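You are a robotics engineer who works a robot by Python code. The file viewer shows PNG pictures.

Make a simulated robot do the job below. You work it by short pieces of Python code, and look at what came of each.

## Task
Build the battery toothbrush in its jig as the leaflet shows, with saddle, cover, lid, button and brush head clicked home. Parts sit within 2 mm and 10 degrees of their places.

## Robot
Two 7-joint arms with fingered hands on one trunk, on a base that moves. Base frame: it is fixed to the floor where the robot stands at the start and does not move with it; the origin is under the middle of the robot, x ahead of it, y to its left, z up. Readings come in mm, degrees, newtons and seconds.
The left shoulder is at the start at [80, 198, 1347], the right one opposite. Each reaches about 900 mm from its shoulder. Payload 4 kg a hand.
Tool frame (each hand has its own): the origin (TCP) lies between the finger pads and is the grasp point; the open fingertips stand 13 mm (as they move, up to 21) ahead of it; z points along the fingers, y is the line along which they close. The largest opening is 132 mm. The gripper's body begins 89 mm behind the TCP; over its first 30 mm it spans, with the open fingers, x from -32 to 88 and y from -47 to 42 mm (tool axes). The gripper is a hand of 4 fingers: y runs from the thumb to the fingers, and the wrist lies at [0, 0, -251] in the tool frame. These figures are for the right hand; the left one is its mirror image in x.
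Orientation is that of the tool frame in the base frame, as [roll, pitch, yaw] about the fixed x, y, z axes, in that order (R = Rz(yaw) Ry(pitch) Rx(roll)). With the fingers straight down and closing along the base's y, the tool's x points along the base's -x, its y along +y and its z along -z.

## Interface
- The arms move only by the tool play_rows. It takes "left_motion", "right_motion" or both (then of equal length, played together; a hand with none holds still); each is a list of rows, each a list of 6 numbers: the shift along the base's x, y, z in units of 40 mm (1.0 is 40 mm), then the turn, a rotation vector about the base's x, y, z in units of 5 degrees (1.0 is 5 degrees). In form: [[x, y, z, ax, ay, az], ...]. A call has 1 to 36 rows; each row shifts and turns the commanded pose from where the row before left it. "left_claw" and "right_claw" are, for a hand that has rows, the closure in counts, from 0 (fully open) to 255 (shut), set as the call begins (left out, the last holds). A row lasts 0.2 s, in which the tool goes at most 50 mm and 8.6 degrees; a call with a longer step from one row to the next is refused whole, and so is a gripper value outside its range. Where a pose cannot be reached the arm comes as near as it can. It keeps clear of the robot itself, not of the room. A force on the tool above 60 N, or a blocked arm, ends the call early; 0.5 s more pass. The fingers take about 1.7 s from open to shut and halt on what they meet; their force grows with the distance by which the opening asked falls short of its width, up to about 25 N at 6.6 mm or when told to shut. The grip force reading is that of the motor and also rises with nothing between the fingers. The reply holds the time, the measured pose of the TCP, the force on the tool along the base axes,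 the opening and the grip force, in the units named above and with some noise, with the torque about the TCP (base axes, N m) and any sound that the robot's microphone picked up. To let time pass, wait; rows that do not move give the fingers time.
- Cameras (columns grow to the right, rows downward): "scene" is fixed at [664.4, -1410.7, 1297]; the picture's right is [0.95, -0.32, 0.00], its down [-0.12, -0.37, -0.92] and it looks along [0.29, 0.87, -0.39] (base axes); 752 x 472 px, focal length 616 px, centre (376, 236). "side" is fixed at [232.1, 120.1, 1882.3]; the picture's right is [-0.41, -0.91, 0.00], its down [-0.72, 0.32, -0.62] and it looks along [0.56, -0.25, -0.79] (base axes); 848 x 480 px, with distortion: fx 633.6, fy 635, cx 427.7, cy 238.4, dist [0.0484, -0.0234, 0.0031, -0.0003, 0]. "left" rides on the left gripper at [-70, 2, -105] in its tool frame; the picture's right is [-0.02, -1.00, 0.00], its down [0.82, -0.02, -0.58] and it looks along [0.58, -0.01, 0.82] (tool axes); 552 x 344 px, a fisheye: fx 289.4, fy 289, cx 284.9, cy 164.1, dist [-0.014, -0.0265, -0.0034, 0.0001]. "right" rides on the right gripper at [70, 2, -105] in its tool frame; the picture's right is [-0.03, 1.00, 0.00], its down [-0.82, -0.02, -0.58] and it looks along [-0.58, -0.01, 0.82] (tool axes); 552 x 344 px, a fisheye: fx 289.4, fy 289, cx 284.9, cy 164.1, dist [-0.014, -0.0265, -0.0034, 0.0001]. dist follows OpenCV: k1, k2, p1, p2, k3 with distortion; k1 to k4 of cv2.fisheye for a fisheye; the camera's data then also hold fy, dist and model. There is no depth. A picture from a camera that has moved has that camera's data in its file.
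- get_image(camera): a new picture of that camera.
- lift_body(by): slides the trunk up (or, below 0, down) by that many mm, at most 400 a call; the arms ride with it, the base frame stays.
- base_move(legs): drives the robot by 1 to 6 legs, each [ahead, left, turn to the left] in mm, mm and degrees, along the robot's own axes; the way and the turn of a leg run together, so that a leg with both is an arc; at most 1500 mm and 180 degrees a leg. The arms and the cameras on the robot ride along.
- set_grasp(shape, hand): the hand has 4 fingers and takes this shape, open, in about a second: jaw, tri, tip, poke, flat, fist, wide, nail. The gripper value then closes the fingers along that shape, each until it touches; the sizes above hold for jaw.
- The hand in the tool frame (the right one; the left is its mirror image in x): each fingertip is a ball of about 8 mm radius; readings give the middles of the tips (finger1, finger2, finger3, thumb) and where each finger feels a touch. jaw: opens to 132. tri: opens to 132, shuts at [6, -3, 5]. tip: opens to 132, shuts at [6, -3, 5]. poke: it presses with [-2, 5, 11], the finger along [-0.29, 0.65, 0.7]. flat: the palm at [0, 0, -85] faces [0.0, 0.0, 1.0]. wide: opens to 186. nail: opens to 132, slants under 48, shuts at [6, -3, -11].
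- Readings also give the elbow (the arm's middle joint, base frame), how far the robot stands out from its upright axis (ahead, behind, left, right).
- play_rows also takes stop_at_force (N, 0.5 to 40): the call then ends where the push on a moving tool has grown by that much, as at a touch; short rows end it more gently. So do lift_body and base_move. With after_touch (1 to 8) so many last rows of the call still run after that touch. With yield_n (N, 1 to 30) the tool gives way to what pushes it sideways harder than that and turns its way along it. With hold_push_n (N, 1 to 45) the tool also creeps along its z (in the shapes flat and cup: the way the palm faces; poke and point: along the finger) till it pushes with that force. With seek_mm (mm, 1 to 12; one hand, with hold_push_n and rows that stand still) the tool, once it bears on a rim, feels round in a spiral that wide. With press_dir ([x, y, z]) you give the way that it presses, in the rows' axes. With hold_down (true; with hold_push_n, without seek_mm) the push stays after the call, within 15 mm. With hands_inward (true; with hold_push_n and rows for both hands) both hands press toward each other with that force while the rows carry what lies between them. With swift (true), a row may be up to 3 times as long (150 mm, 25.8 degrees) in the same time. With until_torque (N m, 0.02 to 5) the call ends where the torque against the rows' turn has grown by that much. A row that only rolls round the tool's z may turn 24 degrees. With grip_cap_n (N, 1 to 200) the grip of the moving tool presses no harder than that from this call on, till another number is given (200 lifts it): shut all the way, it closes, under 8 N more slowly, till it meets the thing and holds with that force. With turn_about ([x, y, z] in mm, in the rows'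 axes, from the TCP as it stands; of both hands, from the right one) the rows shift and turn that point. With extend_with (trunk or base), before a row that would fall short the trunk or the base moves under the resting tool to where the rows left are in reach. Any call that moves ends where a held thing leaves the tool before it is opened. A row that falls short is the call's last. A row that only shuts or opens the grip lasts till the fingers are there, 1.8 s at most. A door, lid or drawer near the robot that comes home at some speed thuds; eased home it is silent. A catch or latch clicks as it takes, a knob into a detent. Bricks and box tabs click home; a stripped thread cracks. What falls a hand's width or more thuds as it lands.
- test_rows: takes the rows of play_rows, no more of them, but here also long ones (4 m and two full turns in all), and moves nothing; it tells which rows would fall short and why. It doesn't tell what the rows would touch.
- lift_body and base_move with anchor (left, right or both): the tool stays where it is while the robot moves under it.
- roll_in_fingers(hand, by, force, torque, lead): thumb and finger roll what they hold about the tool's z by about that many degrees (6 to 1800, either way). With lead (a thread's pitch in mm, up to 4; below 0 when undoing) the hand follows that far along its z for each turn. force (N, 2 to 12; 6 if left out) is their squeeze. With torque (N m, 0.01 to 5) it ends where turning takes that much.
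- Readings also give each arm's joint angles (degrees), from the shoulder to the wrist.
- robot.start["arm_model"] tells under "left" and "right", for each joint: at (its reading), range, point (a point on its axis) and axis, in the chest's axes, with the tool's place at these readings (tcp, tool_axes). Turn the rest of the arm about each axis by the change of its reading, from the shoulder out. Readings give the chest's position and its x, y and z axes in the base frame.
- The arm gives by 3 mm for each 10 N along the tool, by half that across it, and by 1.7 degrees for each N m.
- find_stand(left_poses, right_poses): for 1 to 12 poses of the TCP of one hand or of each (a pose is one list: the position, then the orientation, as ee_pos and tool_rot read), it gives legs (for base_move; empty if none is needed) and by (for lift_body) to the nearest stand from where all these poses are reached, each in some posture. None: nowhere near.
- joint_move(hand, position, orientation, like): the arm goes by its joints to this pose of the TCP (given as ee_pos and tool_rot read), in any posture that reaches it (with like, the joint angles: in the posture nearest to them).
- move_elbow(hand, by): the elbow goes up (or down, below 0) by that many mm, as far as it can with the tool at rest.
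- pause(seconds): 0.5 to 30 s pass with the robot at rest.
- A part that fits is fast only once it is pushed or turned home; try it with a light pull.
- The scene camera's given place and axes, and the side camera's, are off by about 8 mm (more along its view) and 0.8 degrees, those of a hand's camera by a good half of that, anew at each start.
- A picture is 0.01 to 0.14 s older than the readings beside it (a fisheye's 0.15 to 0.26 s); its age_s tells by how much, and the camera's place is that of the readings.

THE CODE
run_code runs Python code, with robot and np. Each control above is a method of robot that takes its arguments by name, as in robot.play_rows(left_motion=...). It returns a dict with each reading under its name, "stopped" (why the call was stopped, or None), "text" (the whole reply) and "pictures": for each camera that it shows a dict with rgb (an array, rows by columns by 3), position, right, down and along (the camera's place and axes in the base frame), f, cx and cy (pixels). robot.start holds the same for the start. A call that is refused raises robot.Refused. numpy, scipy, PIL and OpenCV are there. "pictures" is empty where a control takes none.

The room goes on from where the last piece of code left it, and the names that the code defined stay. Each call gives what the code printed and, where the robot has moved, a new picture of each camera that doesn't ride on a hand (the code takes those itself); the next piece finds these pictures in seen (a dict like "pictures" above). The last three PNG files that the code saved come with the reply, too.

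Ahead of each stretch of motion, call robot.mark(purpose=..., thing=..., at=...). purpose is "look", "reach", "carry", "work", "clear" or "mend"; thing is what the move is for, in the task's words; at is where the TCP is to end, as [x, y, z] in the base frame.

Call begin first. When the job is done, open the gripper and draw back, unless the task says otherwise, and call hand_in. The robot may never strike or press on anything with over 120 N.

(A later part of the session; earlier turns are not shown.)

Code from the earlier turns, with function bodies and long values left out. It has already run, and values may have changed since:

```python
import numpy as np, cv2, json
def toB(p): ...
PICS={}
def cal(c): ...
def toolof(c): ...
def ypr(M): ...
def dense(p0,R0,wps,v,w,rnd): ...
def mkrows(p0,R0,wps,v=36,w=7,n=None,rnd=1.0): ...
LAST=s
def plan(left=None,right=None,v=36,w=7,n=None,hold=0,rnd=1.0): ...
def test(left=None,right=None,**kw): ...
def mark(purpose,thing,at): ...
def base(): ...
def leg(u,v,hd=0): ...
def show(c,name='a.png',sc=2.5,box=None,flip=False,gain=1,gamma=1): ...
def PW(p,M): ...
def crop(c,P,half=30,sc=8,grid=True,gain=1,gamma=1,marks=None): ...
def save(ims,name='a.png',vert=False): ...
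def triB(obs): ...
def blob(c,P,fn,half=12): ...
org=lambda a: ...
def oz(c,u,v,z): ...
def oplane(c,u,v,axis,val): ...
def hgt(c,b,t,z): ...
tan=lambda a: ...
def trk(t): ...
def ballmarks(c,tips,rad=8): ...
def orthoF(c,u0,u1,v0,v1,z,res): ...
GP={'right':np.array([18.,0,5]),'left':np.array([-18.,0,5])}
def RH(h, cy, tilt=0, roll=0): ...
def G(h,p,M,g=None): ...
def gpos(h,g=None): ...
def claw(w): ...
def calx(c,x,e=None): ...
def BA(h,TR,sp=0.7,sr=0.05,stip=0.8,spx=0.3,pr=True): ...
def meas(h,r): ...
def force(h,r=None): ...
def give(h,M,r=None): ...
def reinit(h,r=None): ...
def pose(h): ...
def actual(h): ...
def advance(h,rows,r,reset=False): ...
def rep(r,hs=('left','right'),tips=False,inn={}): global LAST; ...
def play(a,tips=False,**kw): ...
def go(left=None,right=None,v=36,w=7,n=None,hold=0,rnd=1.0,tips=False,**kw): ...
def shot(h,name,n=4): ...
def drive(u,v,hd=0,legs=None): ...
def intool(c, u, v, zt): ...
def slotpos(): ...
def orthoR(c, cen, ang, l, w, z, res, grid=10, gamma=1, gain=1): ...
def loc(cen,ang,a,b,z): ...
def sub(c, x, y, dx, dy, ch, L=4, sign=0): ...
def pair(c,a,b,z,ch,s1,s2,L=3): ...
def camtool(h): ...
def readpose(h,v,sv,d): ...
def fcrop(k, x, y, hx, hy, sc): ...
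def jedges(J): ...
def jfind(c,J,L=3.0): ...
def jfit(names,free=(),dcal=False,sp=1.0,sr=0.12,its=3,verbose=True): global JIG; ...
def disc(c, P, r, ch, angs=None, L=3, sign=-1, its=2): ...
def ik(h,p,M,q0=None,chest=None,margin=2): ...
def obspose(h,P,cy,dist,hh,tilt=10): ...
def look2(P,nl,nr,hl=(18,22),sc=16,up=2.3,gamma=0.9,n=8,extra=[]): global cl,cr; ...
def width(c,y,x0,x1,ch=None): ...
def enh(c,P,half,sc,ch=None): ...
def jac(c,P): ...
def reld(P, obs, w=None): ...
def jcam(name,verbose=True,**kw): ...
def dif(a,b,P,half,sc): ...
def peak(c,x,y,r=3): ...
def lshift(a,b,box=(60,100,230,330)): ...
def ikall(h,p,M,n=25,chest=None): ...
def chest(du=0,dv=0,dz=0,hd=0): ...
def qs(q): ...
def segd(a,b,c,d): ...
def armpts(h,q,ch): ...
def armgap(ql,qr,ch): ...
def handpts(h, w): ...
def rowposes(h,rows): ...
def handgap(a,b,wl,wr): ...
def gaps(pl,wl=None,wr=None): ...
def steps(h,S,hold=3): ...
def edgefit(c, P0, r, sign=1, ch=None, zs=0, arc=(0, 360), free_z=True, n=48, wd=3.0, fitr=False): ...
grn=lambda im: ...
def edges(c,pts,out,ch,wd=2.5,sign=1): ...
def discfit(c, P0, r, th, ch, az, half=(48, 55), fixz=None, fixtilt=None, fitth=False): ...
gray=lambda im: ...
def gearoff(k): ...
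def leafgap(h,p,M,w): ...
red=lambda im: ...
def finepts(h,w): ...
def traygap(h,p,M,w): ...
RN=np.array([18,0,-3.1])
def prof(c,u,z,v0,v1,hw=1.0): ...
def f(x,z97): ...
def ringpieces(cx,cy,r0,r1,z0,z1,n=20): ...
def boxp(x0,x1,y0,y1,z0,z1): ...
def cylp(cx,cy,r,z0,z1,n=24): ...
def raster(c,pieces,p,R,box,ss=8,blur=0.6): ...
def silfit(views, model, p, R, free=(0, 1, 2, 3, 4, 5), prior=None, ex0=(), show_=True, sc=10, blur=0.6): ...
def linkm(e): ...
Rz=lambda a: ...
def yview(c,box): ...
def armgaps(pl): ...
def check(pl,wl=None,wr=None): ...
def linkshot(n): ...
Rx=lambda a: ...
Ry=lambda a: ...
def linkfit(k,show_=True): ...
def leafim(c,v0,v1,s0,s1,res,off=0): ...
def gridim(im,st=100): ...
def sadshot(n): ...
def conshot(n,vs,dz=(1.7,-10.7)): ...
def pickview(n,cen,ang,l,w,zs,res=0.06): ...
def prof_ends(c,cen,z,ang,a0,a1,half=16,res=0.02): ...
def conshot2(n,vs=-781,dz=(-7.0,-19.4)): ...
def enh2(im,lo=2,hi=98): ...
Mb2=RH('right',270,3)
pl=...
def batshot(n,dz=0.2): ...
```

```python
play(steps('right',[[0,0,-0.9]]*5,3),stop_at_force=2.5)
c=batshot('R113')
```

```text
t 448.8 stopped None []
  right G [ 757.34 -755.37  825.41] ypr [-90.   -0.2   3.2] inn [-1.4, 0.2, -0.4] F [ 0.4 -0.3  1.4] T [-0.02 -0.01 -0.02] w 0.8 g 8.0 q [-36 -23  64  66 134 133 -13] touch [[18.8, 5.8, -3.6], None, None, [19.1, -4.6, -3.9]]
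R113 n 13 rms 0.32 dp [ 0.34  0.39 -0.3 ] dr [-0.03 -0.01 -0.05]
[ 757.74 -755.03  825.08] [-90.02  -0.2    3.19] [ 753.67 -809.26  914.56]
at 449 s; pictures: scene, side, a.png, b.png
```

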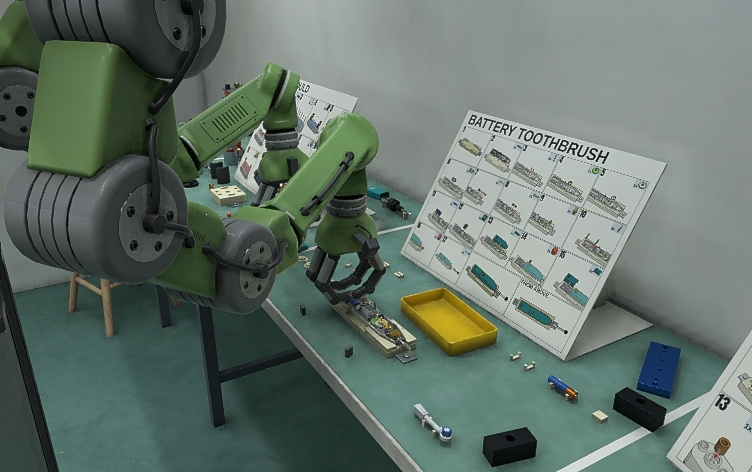

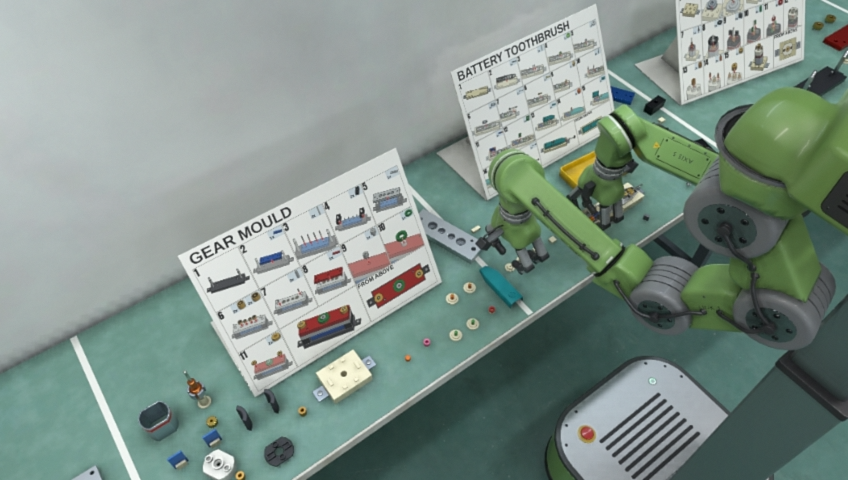

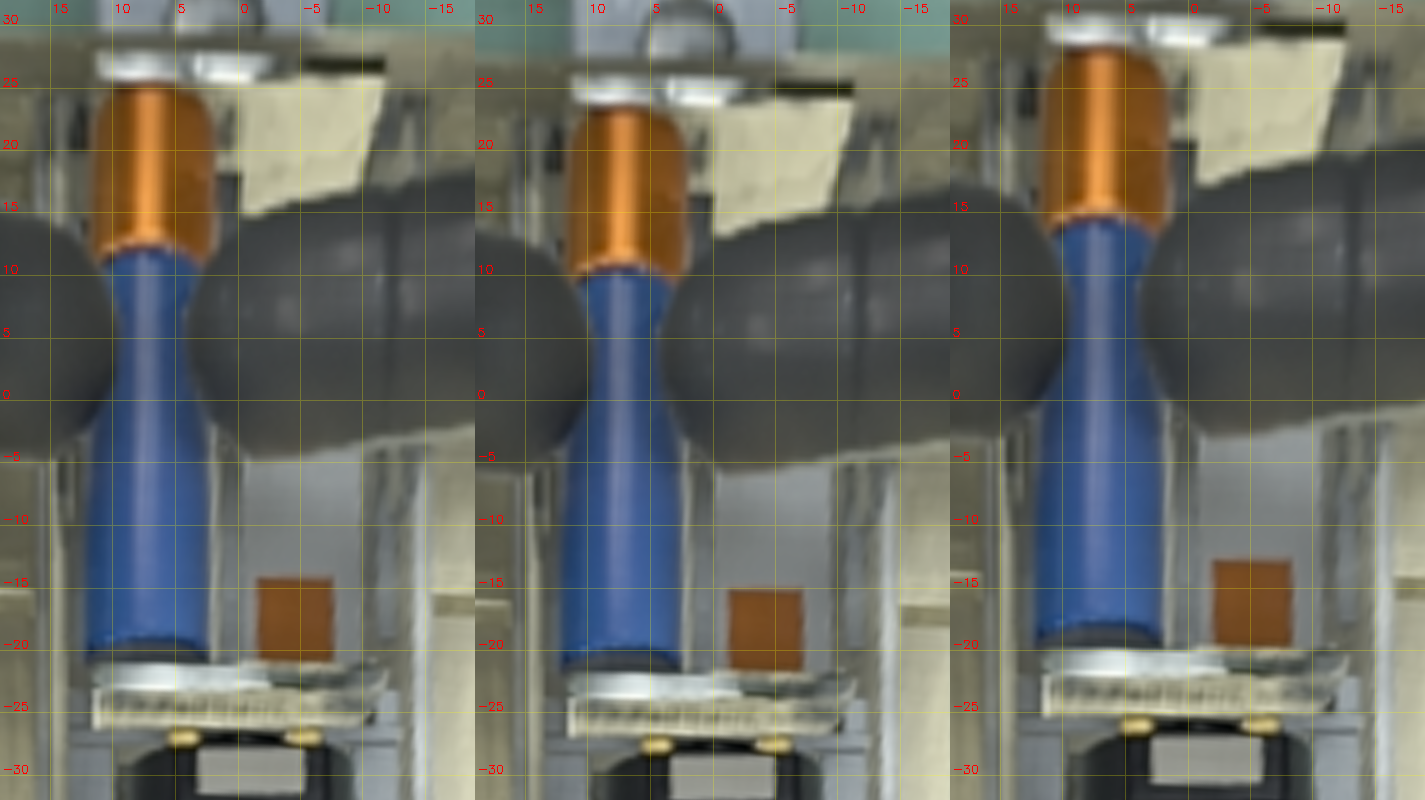

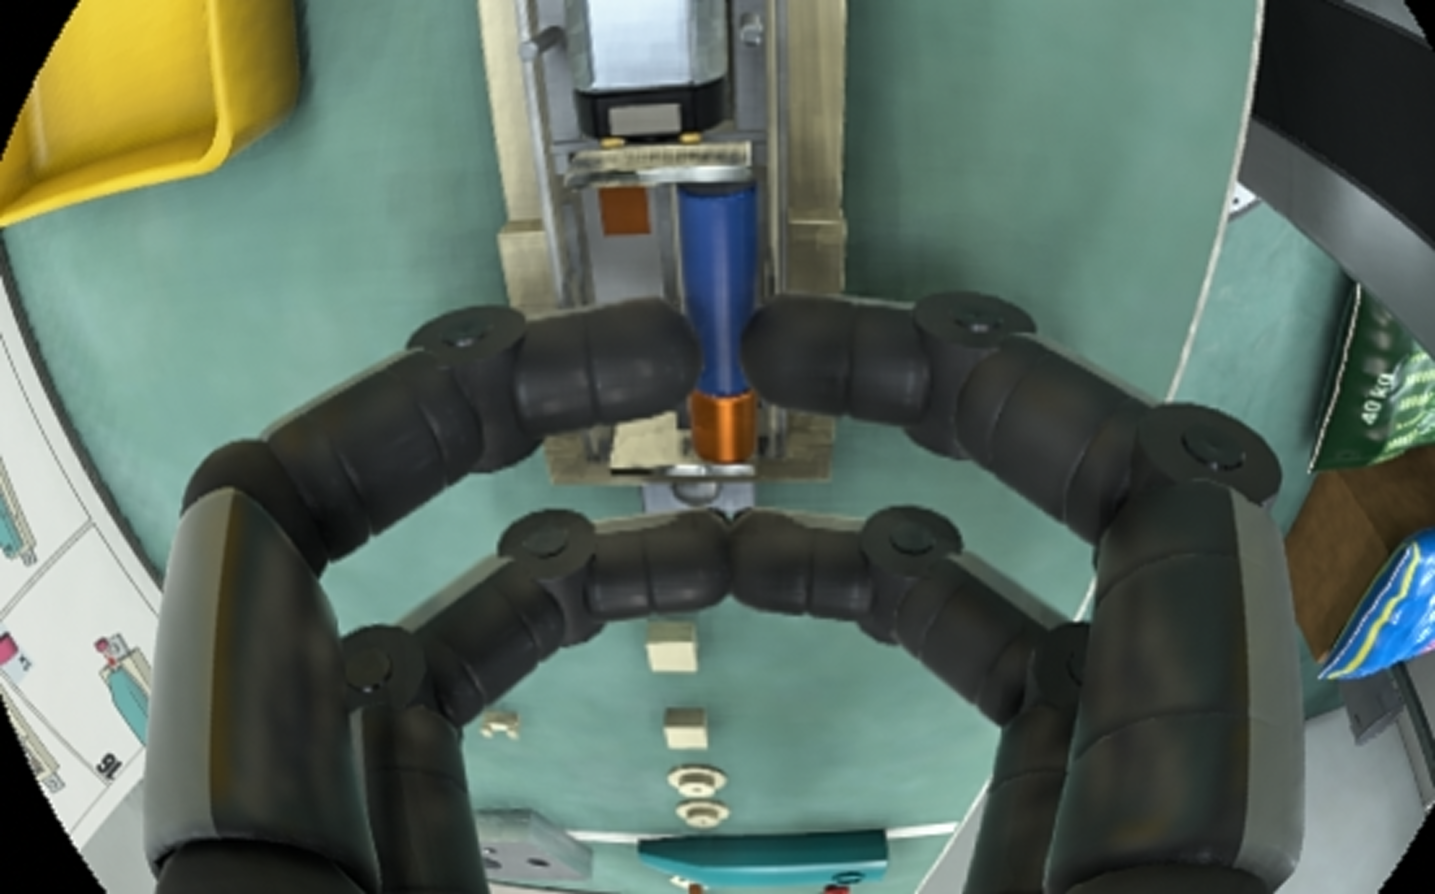

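```python
mark('clear','battery',G('right',(760,-760,850),Mb2)[0])
play(steps('right',[[0.4,0,0.9]],1))
play(steps('right',[],3),right_claw=claw(10),tips=True)
play(steps('right',[[0,0,3],[0,-1,6],[1,-3,9]],1),right_claw=claw(16))
c=batshot('R114',-23)
```

```text
t 449.3 stopped None []
  right G [ 757.59 -755.22  826.21] ypr [-90.   -0.2   3.2] inn [-0.7, 0.7, -0.5] F [ 0.2 -1.3 -0.4] T [ 0.01 -0.02  0.01] w 0.8 g 7.7 q [-36 -23  64  66 134 133 -13] touch [[18.1, 5.5, -2.7], None, None, [19.0, -4.5, -3.7]]
t 450.7 stopped None []
  right G [ 757.59 -755.22  826.21] ypr [-90.   -0.2   3.2] inn [-0.1, 1.2, -0.5] F [0.2 0.2 0.1] T [-0.03  0.03  0.  ] w 9.4 g 0.0 q [-36 -23  64  66 134 133 -13] touch None
   tips [[17.6, 12.5, -10.4], [-18.7, 13.6, -10.9], [-17.9, -12.7, -10.8], [17.7, -13.3, -11.2]]
t 451.7 stopped None []
  right G [ 758.16 -758.94  844.33] ypr [-90.   -0.2   3.2] inn [-2.2, 1.4, 0.7] F [ 0.1 -0.5 -0.6] T [ 0.02 -0.    0.  ] w 14.8 g 0.1 q [-35 -24  68  66 131 137 -16] touch None
R114 n 23 rms 0.16 dp [-0.3   0.48 -0.45] dr [ 0.02  0.02 -0.18]
[ 758.   -758.44  843.9 ] [-90.17  -0.25   3.25] [ 753.88 -812.76  933.32]
at 452 s; pictures: scene, side, a.png, b.png
```

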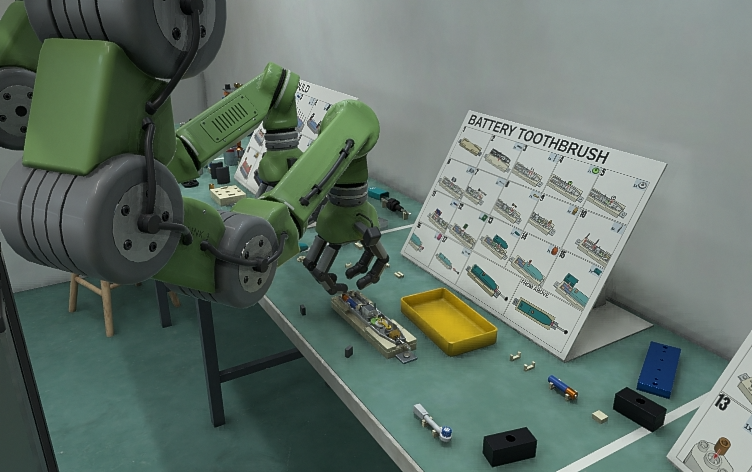

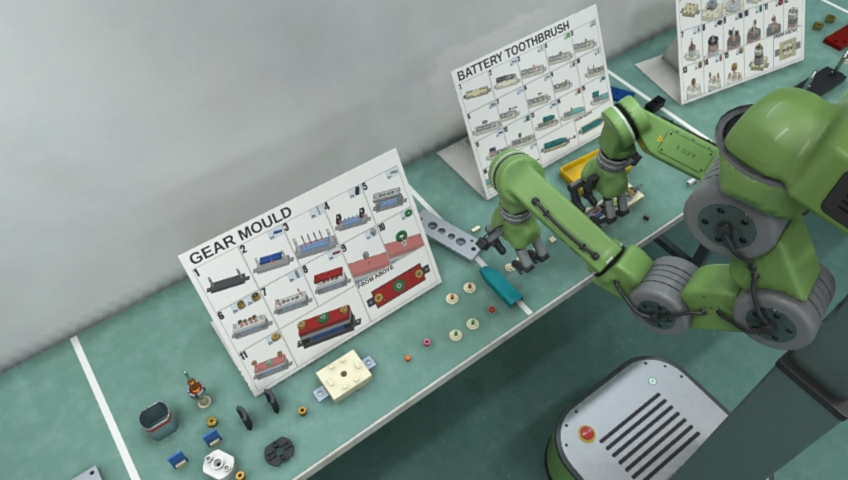

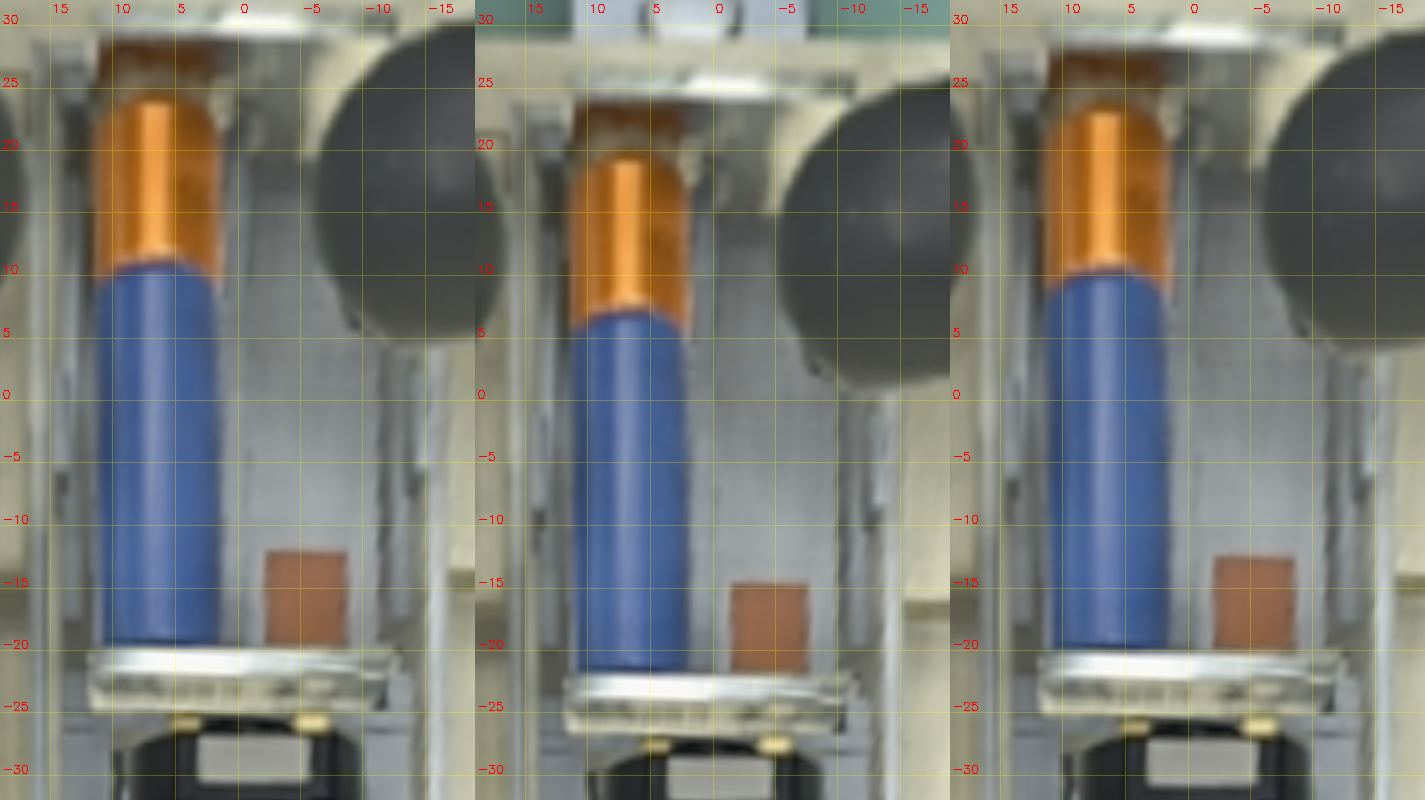

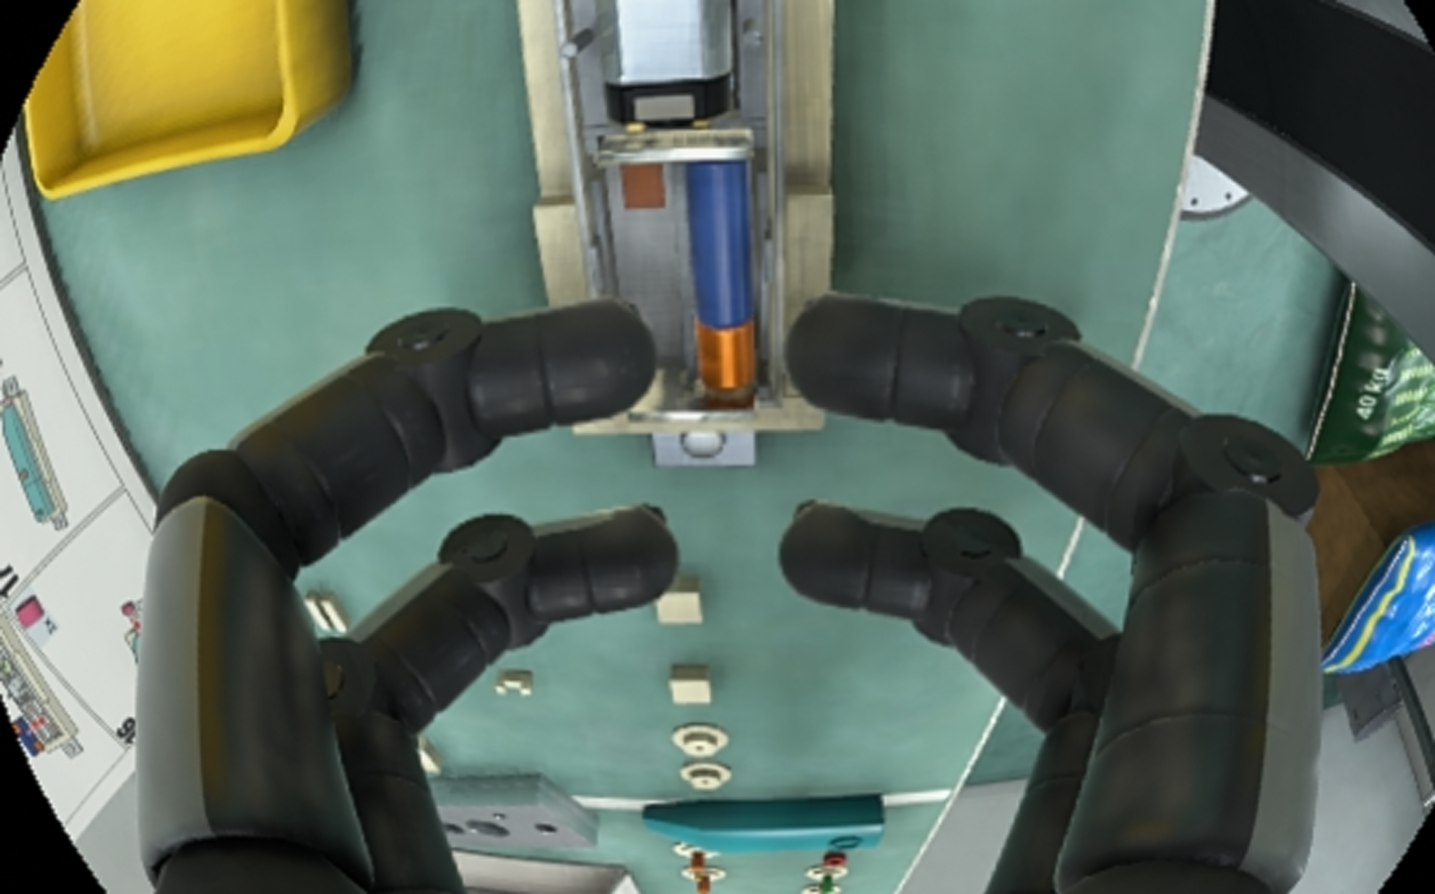

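```python
save([orthoR(cal(PICS[k]),(894.3,-1078),90,(-40,40),(-22,22),810,0.1,grid=5,gamma=0.9) for k in ('R107','R108')],'a.png')
B2=np.array([894.3,-1078.0,810])
tg=G('right',B2+[0,0,14],Mb2)
pl=plan(right=[G('right',(775,-800,868),Mb2),G('right',(850,-990,868),Mb2),(tg[0]+[-2,4,16],Mb2),tg],hold=2)
check(pl)
```

```text
15 rows; every row is in reach
 hands 162 arms (261, '  15  -39   76   76  125  152  -76', '  14   -5   63   43  138  127  -58')
  right tray 34.7 leaf 21
at 452 s; pictures: scene, side, a.png
```

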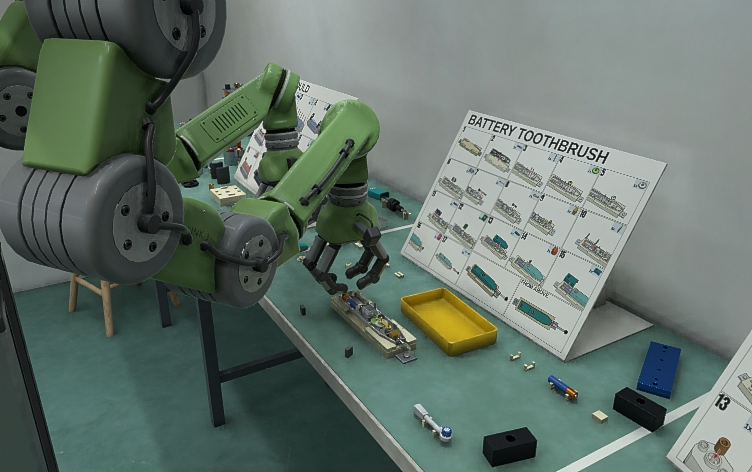

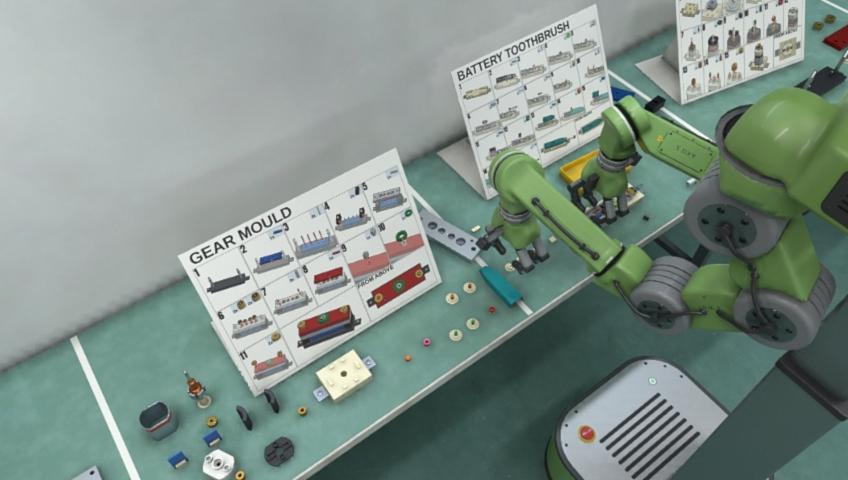

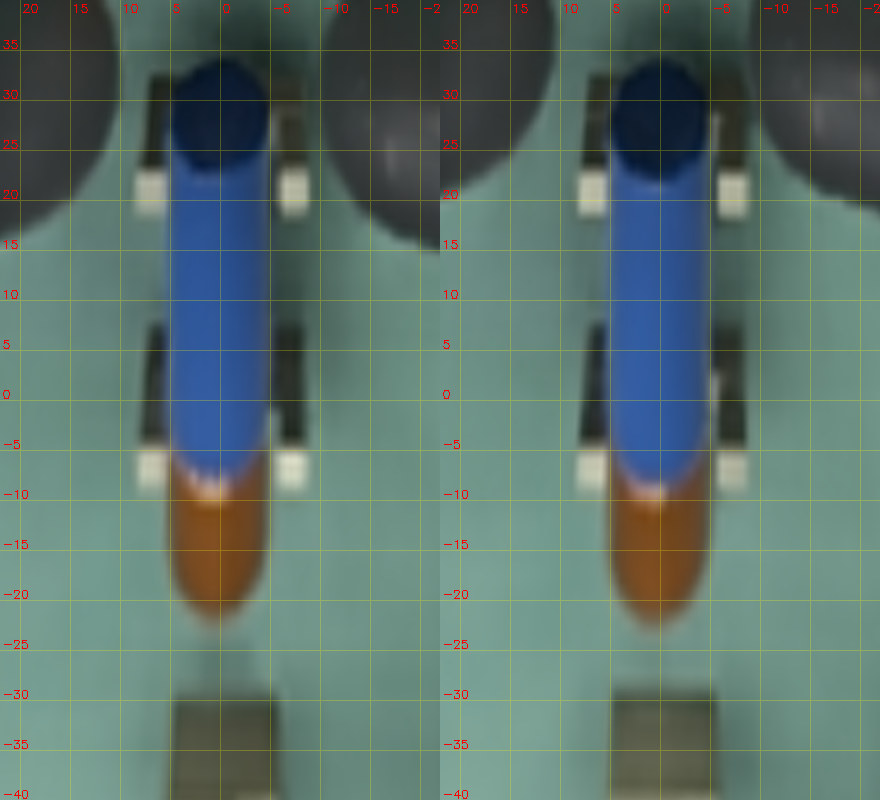

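```python
B2=np.array([894.1,-1071.2,810])
tg=G('right',B2+[0,0,9],Mb2)
pl=plan(right=[G('right',(775,-800,868),Mb2),G('right',(850,-985,868),Mb2),(tg[0]+[-2,4,20],Mb2),tg],hold=2)
mark('reach','battery',G('right',B2+[0,0,-1],Mb2)[0])
play(pl,right_claw=claw(16.5))
c=shot('right','R115',8);g=gpos('right');print(g,LAST['right_fingertips'])
save([orthoR(c,B2[:2],90,(-30,30),(-22,22),z,0.08,grid=5,gamma=0.9) for z in (810,g[2]+7.9)],'a.png')
save([cv2.resize(c['rgb'],None,fx=2.6,fy=2.6,interpolation=cv2.INTER_CUBIC)],'b.png')
```

```text
t 454.8 stopped None []
  right G [  893.27 -1071.03   818.57] ypr [-90.    0.1   3.1] inn [-1.1, 0.2, -0.5] F [ 0.1 -0.6 -0.1] T [-0.03  0.03 -0.01] w 14.9 g 0.1 q [ 13  -6  61  45 138 127 -57] touch None
[  893.27 -1071.03   818.57] [[17.4, 16.1, -11.2], [-17.9, 16.1, -11.1], [-17.9, -16.2, -11.6], [17.8, -16.0, -11.0]]
at 455 s; pictures: scene, side, a.png, b.png
```

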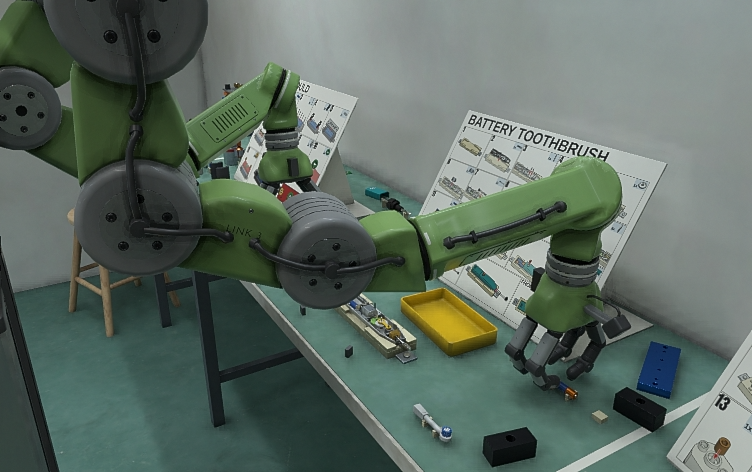

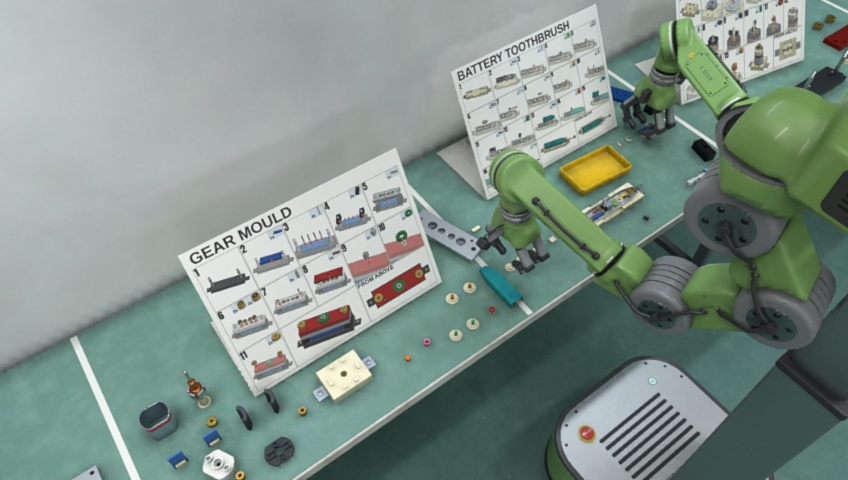

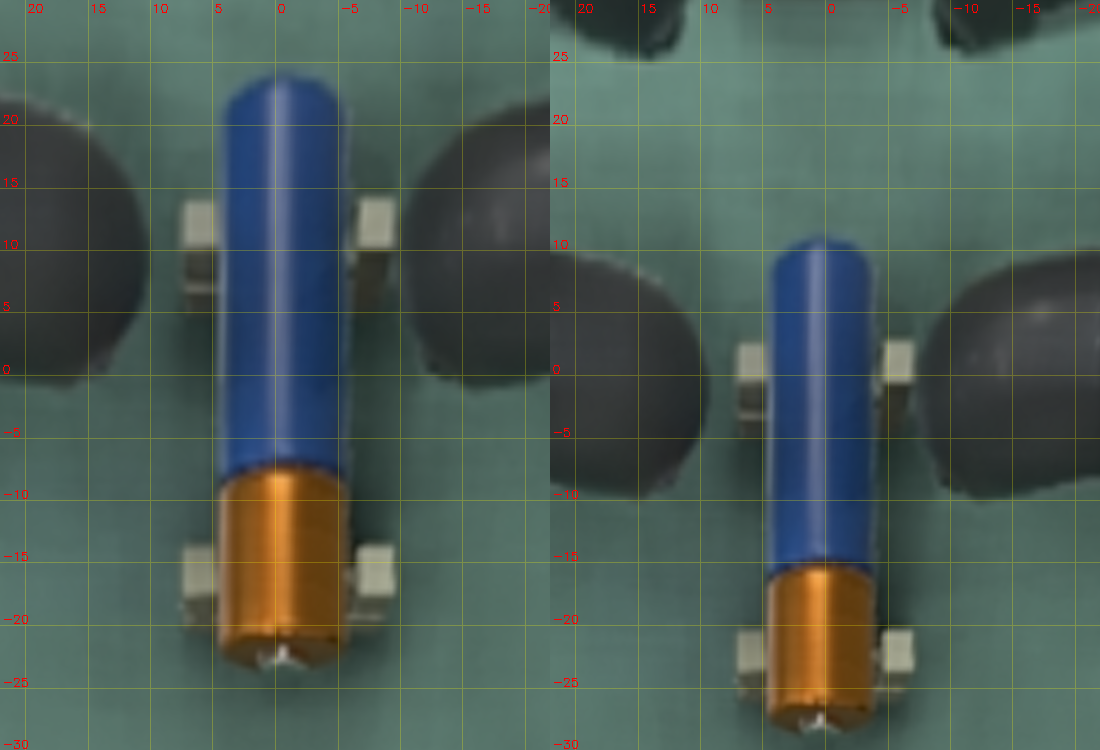

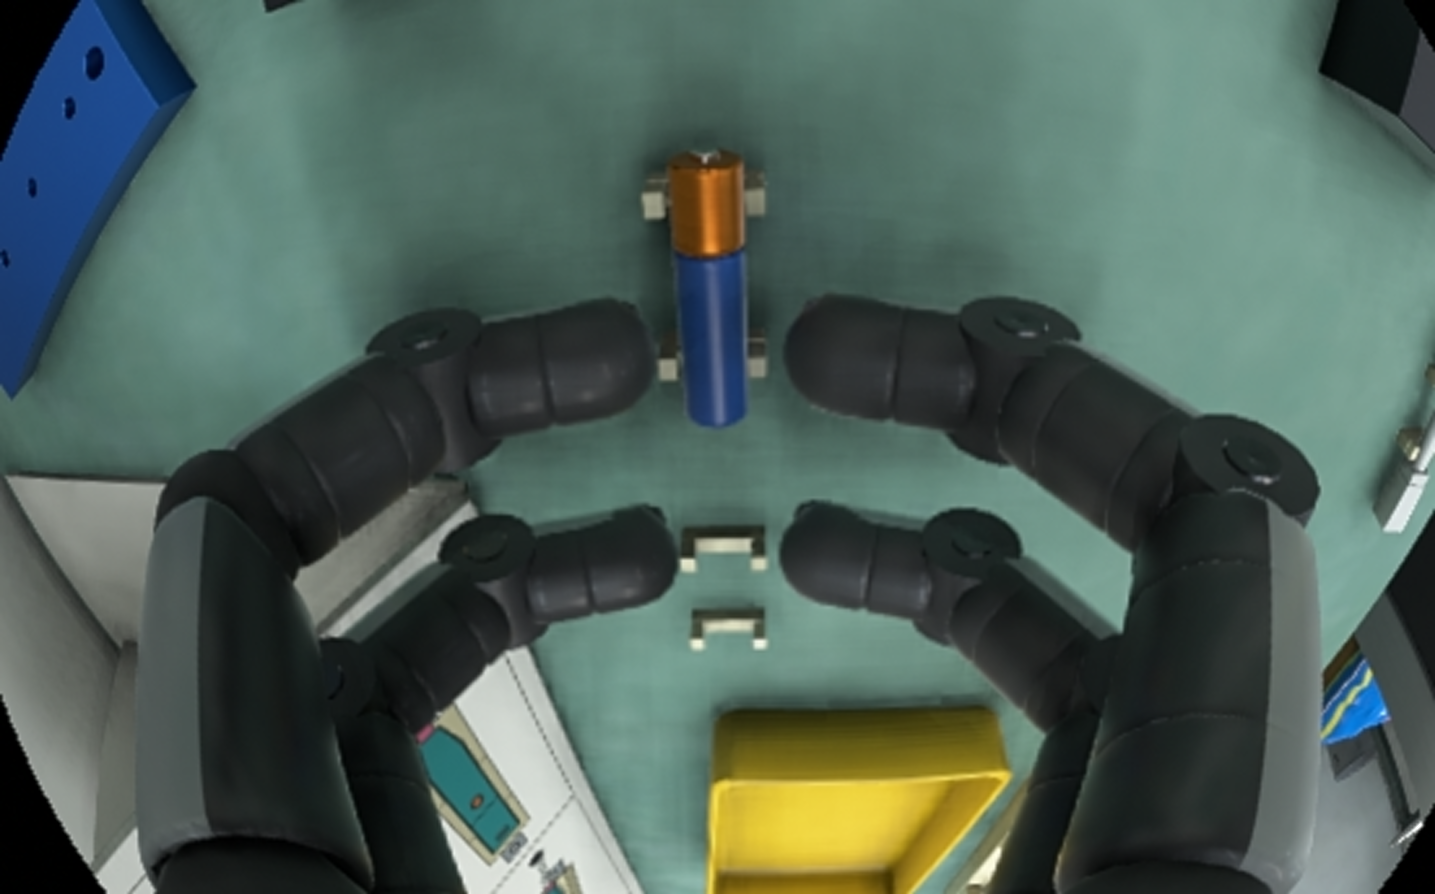

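```python
B2=np.array([894.9,-1073.0,810])
go(right=[G('right',B2+[0,0,5],Mb2),G('right',B2+[0,0,-0.6],Mb2)],v=3,hold=2)
c=shot('right','R116',8);g=gpos('right');print(g)
save([orthoR(c,B2[:2],90,(-30,30),(-22,22),z,0.08,grid=5,gamma=0.9) for z in (810,g[2]+7.9)],'a.png')
```

```text
t 456.5 stopped None []
  right G [  895.23 -1073.77   809.78] ypr [-90.    0.1   3.1] inn [0.7, -1.7, 0.9] F [ 0.2  0.1 -0.3] T [-0.    0.03 -0.03] w 14.9 g 0.1 q [ 13  -4  60  45 139 125 -56] touch None
[  895.23 -1073.77   809.78]
at 457 s; pictures: scene, side, a.png
```

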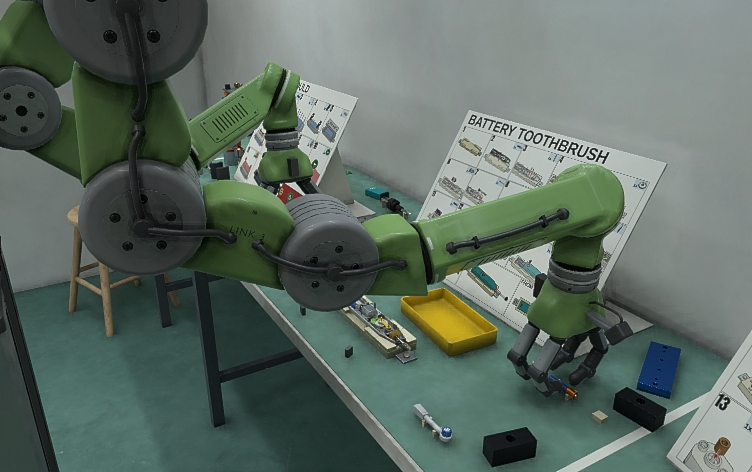

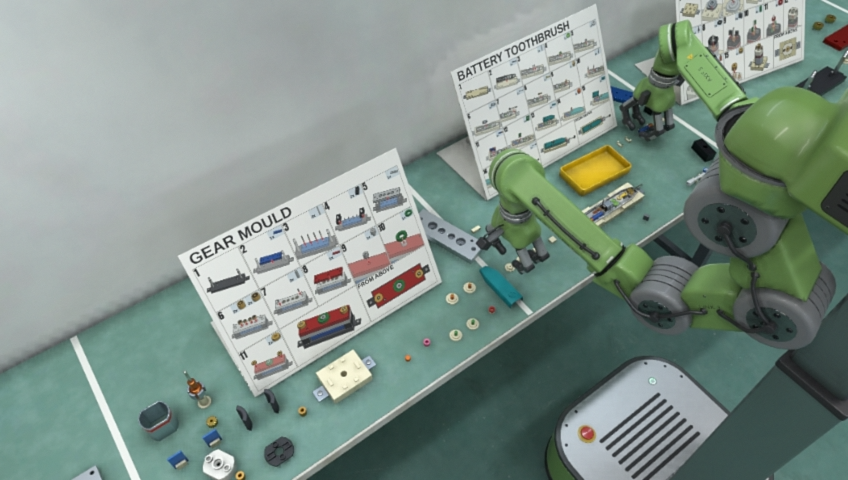

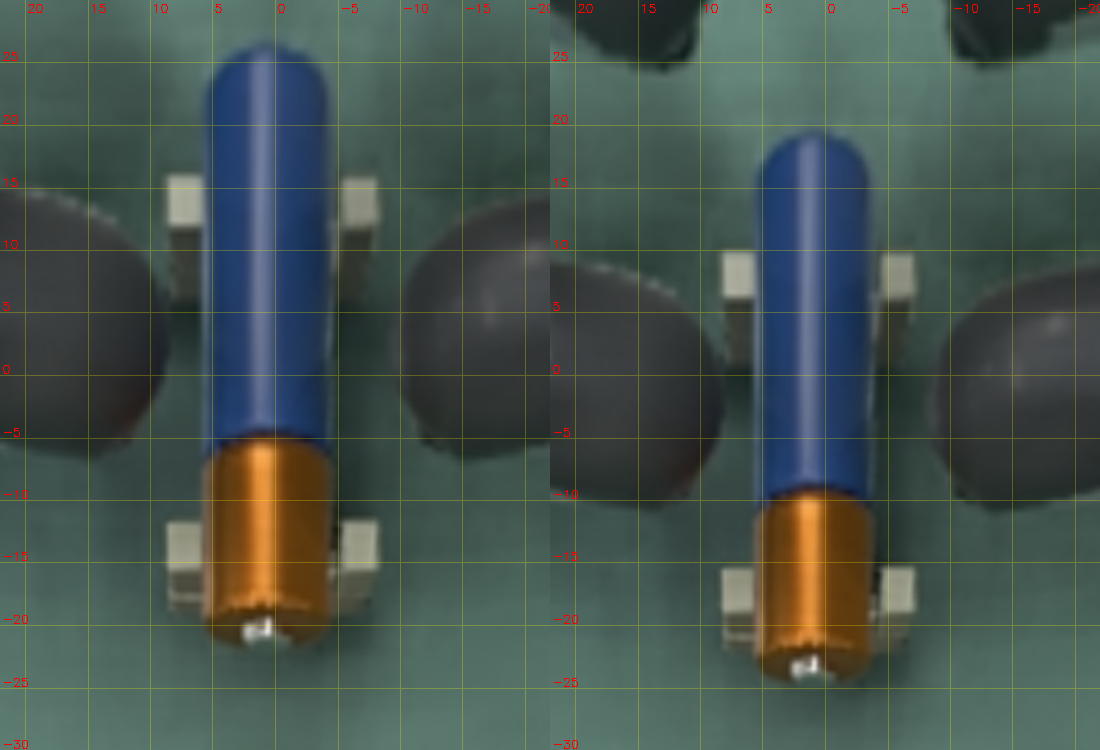

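```python
play(steps('right',[[-0.5,0.3,-1.1],[-0.3,0.2,-1.1]],3))
c=shot('right','R117',8);g=gpos('right');print(g)
c8=cal(PICS['R108']);g8=c8['tool'][0]+c8['tool'][1]@RN
save([orthoR(c,g[:2],270,(-30,30),(-22,22),g[2]+1,0.08,grid=5,gamma=0.9),orthoR(c8,g8[:2],90,(-30,30),(-22,22),g8[2]+1,0.08,grid=5,gamma=0.9)],'a.png')
```

```text
t 457.8 stopped None []
  right G [  894.58 -1073.28   807.73] ypr [-90.    0.1   3.1] inn [0.5, -0.1, 0.5] F [ 0.1 -0.  -0.1] T [-0.01  0.01  0.01] w 14.9 g 0.0 q [ 13  -4  59  45 140 124 -56] touch None
[  894.58 -1073.28   807.73]
at 458 s; pictures: scene, side, a.png
```

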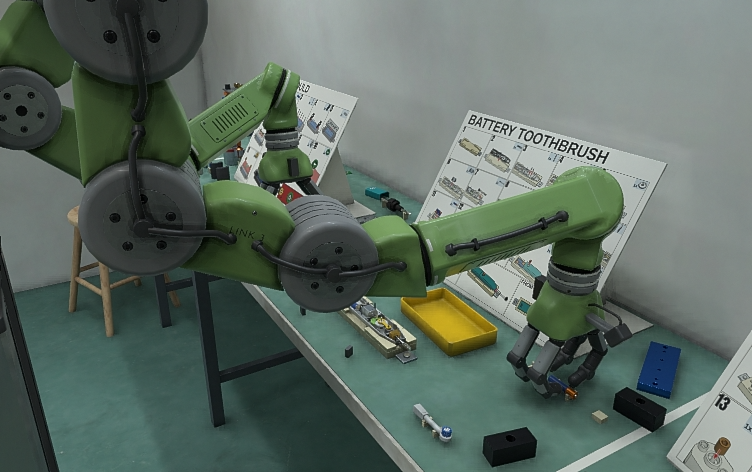

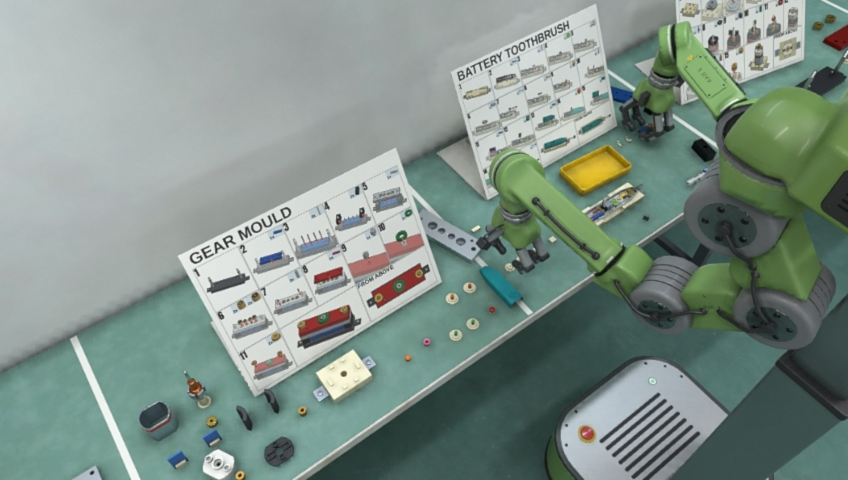

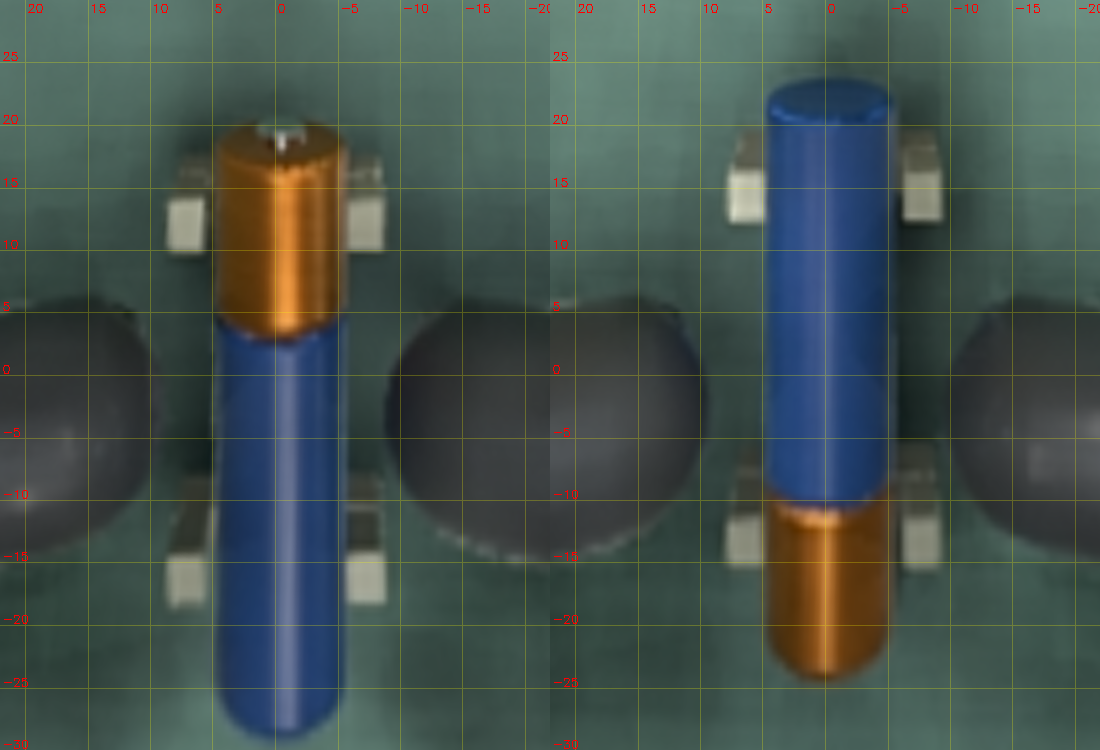

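```python
play(steps('right',[],5),right_claw=255,grip_cap_n=8,tips=True)
mark('carry','battery',(770.6,-738,829))
play(steps('right',[[0,0,2],[0,0,3],[0,0,5]],2),tips=True)
c=shot('right','R118',8);g=gpos('right');print(g)
c9=cal(PICS['R109']);g9=c9['tool'][0]+c9['tool'][1]@RN
save([orthoR(c,g[:2],270,(-30,30),(-22,22),g[2]+1,0.08,grid=5,gamma=0.9),orthoR(c9,g9[:2],90,(-30,30),(-22,22),g9[2]+1,0.08,grid=5,gamma=0.9)],'a.png')
```

```text
t 459.4 stopped None []
  right G [  894.58 -1073.28   807.73] ypr [-90.    0.1   3.1] inn [0.3, -0.0, 0.7] F [ 0.1 -0.   0.5] T [-0.06 -0.01  0.02] w 2.0 g 8.3 q [ 13  -4  59  45 140 124 -56] touch [[15.8, 4.8, -4.0], None, None, [16.9, -4.9, -5.1]]
   tips [[17.9, 9.5, -9.8], [-17.9, 5.5, -11.9], [-18.0, -6.1, -12.5], [17.7, -10.4, -11.6]]
t 460.5 stopped None []
  right G [  894.96 -1073.15   817.73] ypr [-90.    0.1   3.1] inn [1.5, 0.5, -0.0] F [-0.3 -0.1  0.3] T [-0.02  0.   -0.03] w 1.3 g 8.4 q [ 13  -5  61  45 138 126 -57] touch [[17.1, 5.4, -3.5], None, None, [17.5, -4.5, -5.0]]
   tips [[17.9, 9.5, -9.8], [-17.9, 5.5, -11.9], [-18.0, -6.1, -12.5], [18.2, -9.5, -10.4]]
[  894.96 -1073.15   817.73]
at 461 s; pictures: scene, side, a.png
```

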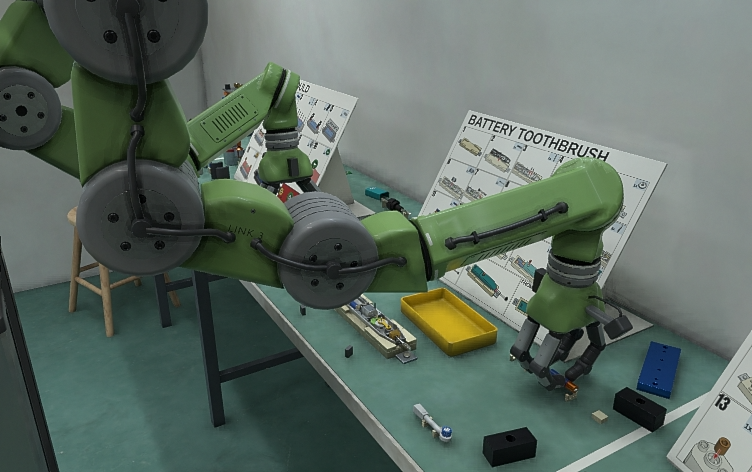

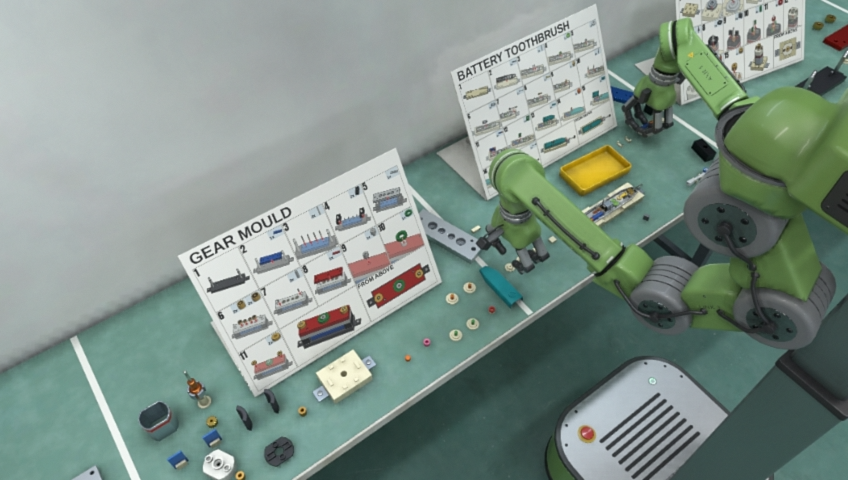

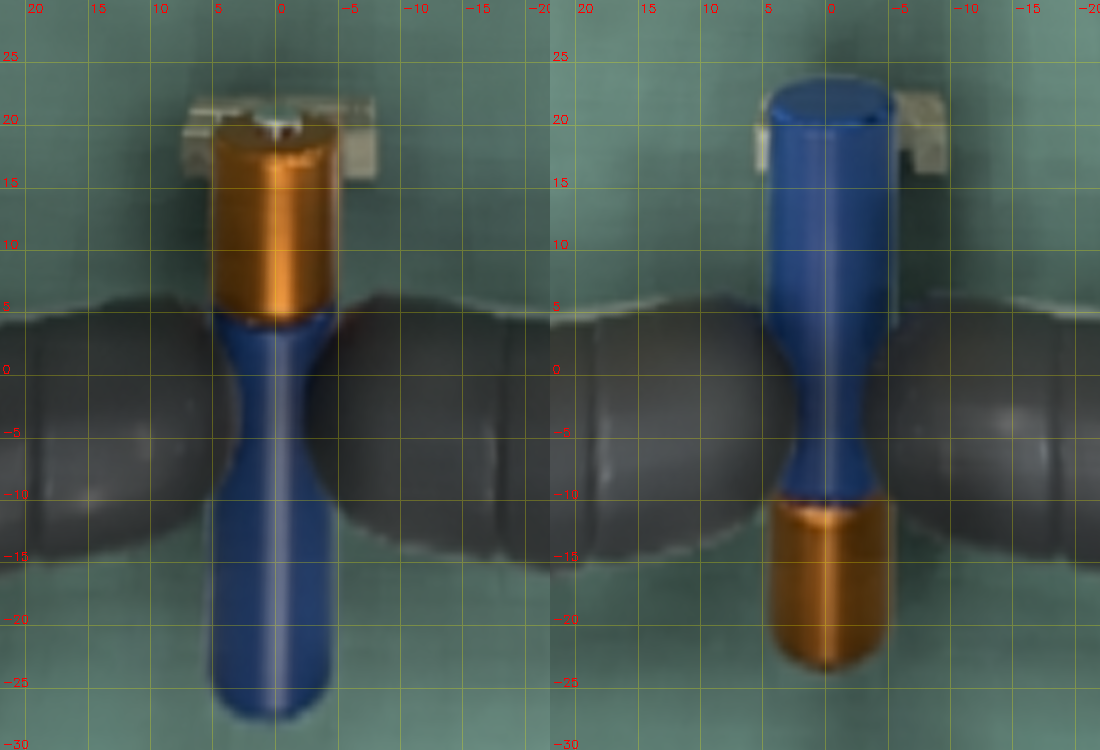

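```python
tg=G('right',(769.6,-756.0,837),Mb2)
pl=plan(right=[G('right',(885,-1055,850),Mb2),G('right',(830,-920,872),Mb2),(tg[0]+[3,-10,22],Mb2),(tg[0]+[0,0,6],Mb2),tg],hold=3)
check(pl);play(pl)
c=batshot('R119',0.8)
```

```text
16 rows; every row is in reach
 hands 151 arms (251, '  16  -40   76   75  125  152  -76', ' -35  -20   64   65  131  136  -16')
  right tray 33.7 leaf 21
t 463.8 stopped None []
  right G [ 769.14 -756.05  837.12] ypr [-90.   -0.2   2.6] inn [-0.6, -0.1, -0.0] F [ 0.2  0.2 -0.3] T [0.   0.02 0.04] w 1.3 g 7.9 q [-35 -19  62  66 130 138 -17] touch [[17.2, 4.0, -3.9], None, None, [16.6, -4.8, -5.3]]
R119 n 23 rms 0.26 dp [ 0.56 -0.56  0.26] dr [-0.01  0.01 -0.1 ]
[ 769.78 -756.63  837.37] [-90.1   -0.16   2.61] [ 765.57 -809.94  927.39]
at 464 s; pictures: scene, side, a.png, b.png
```

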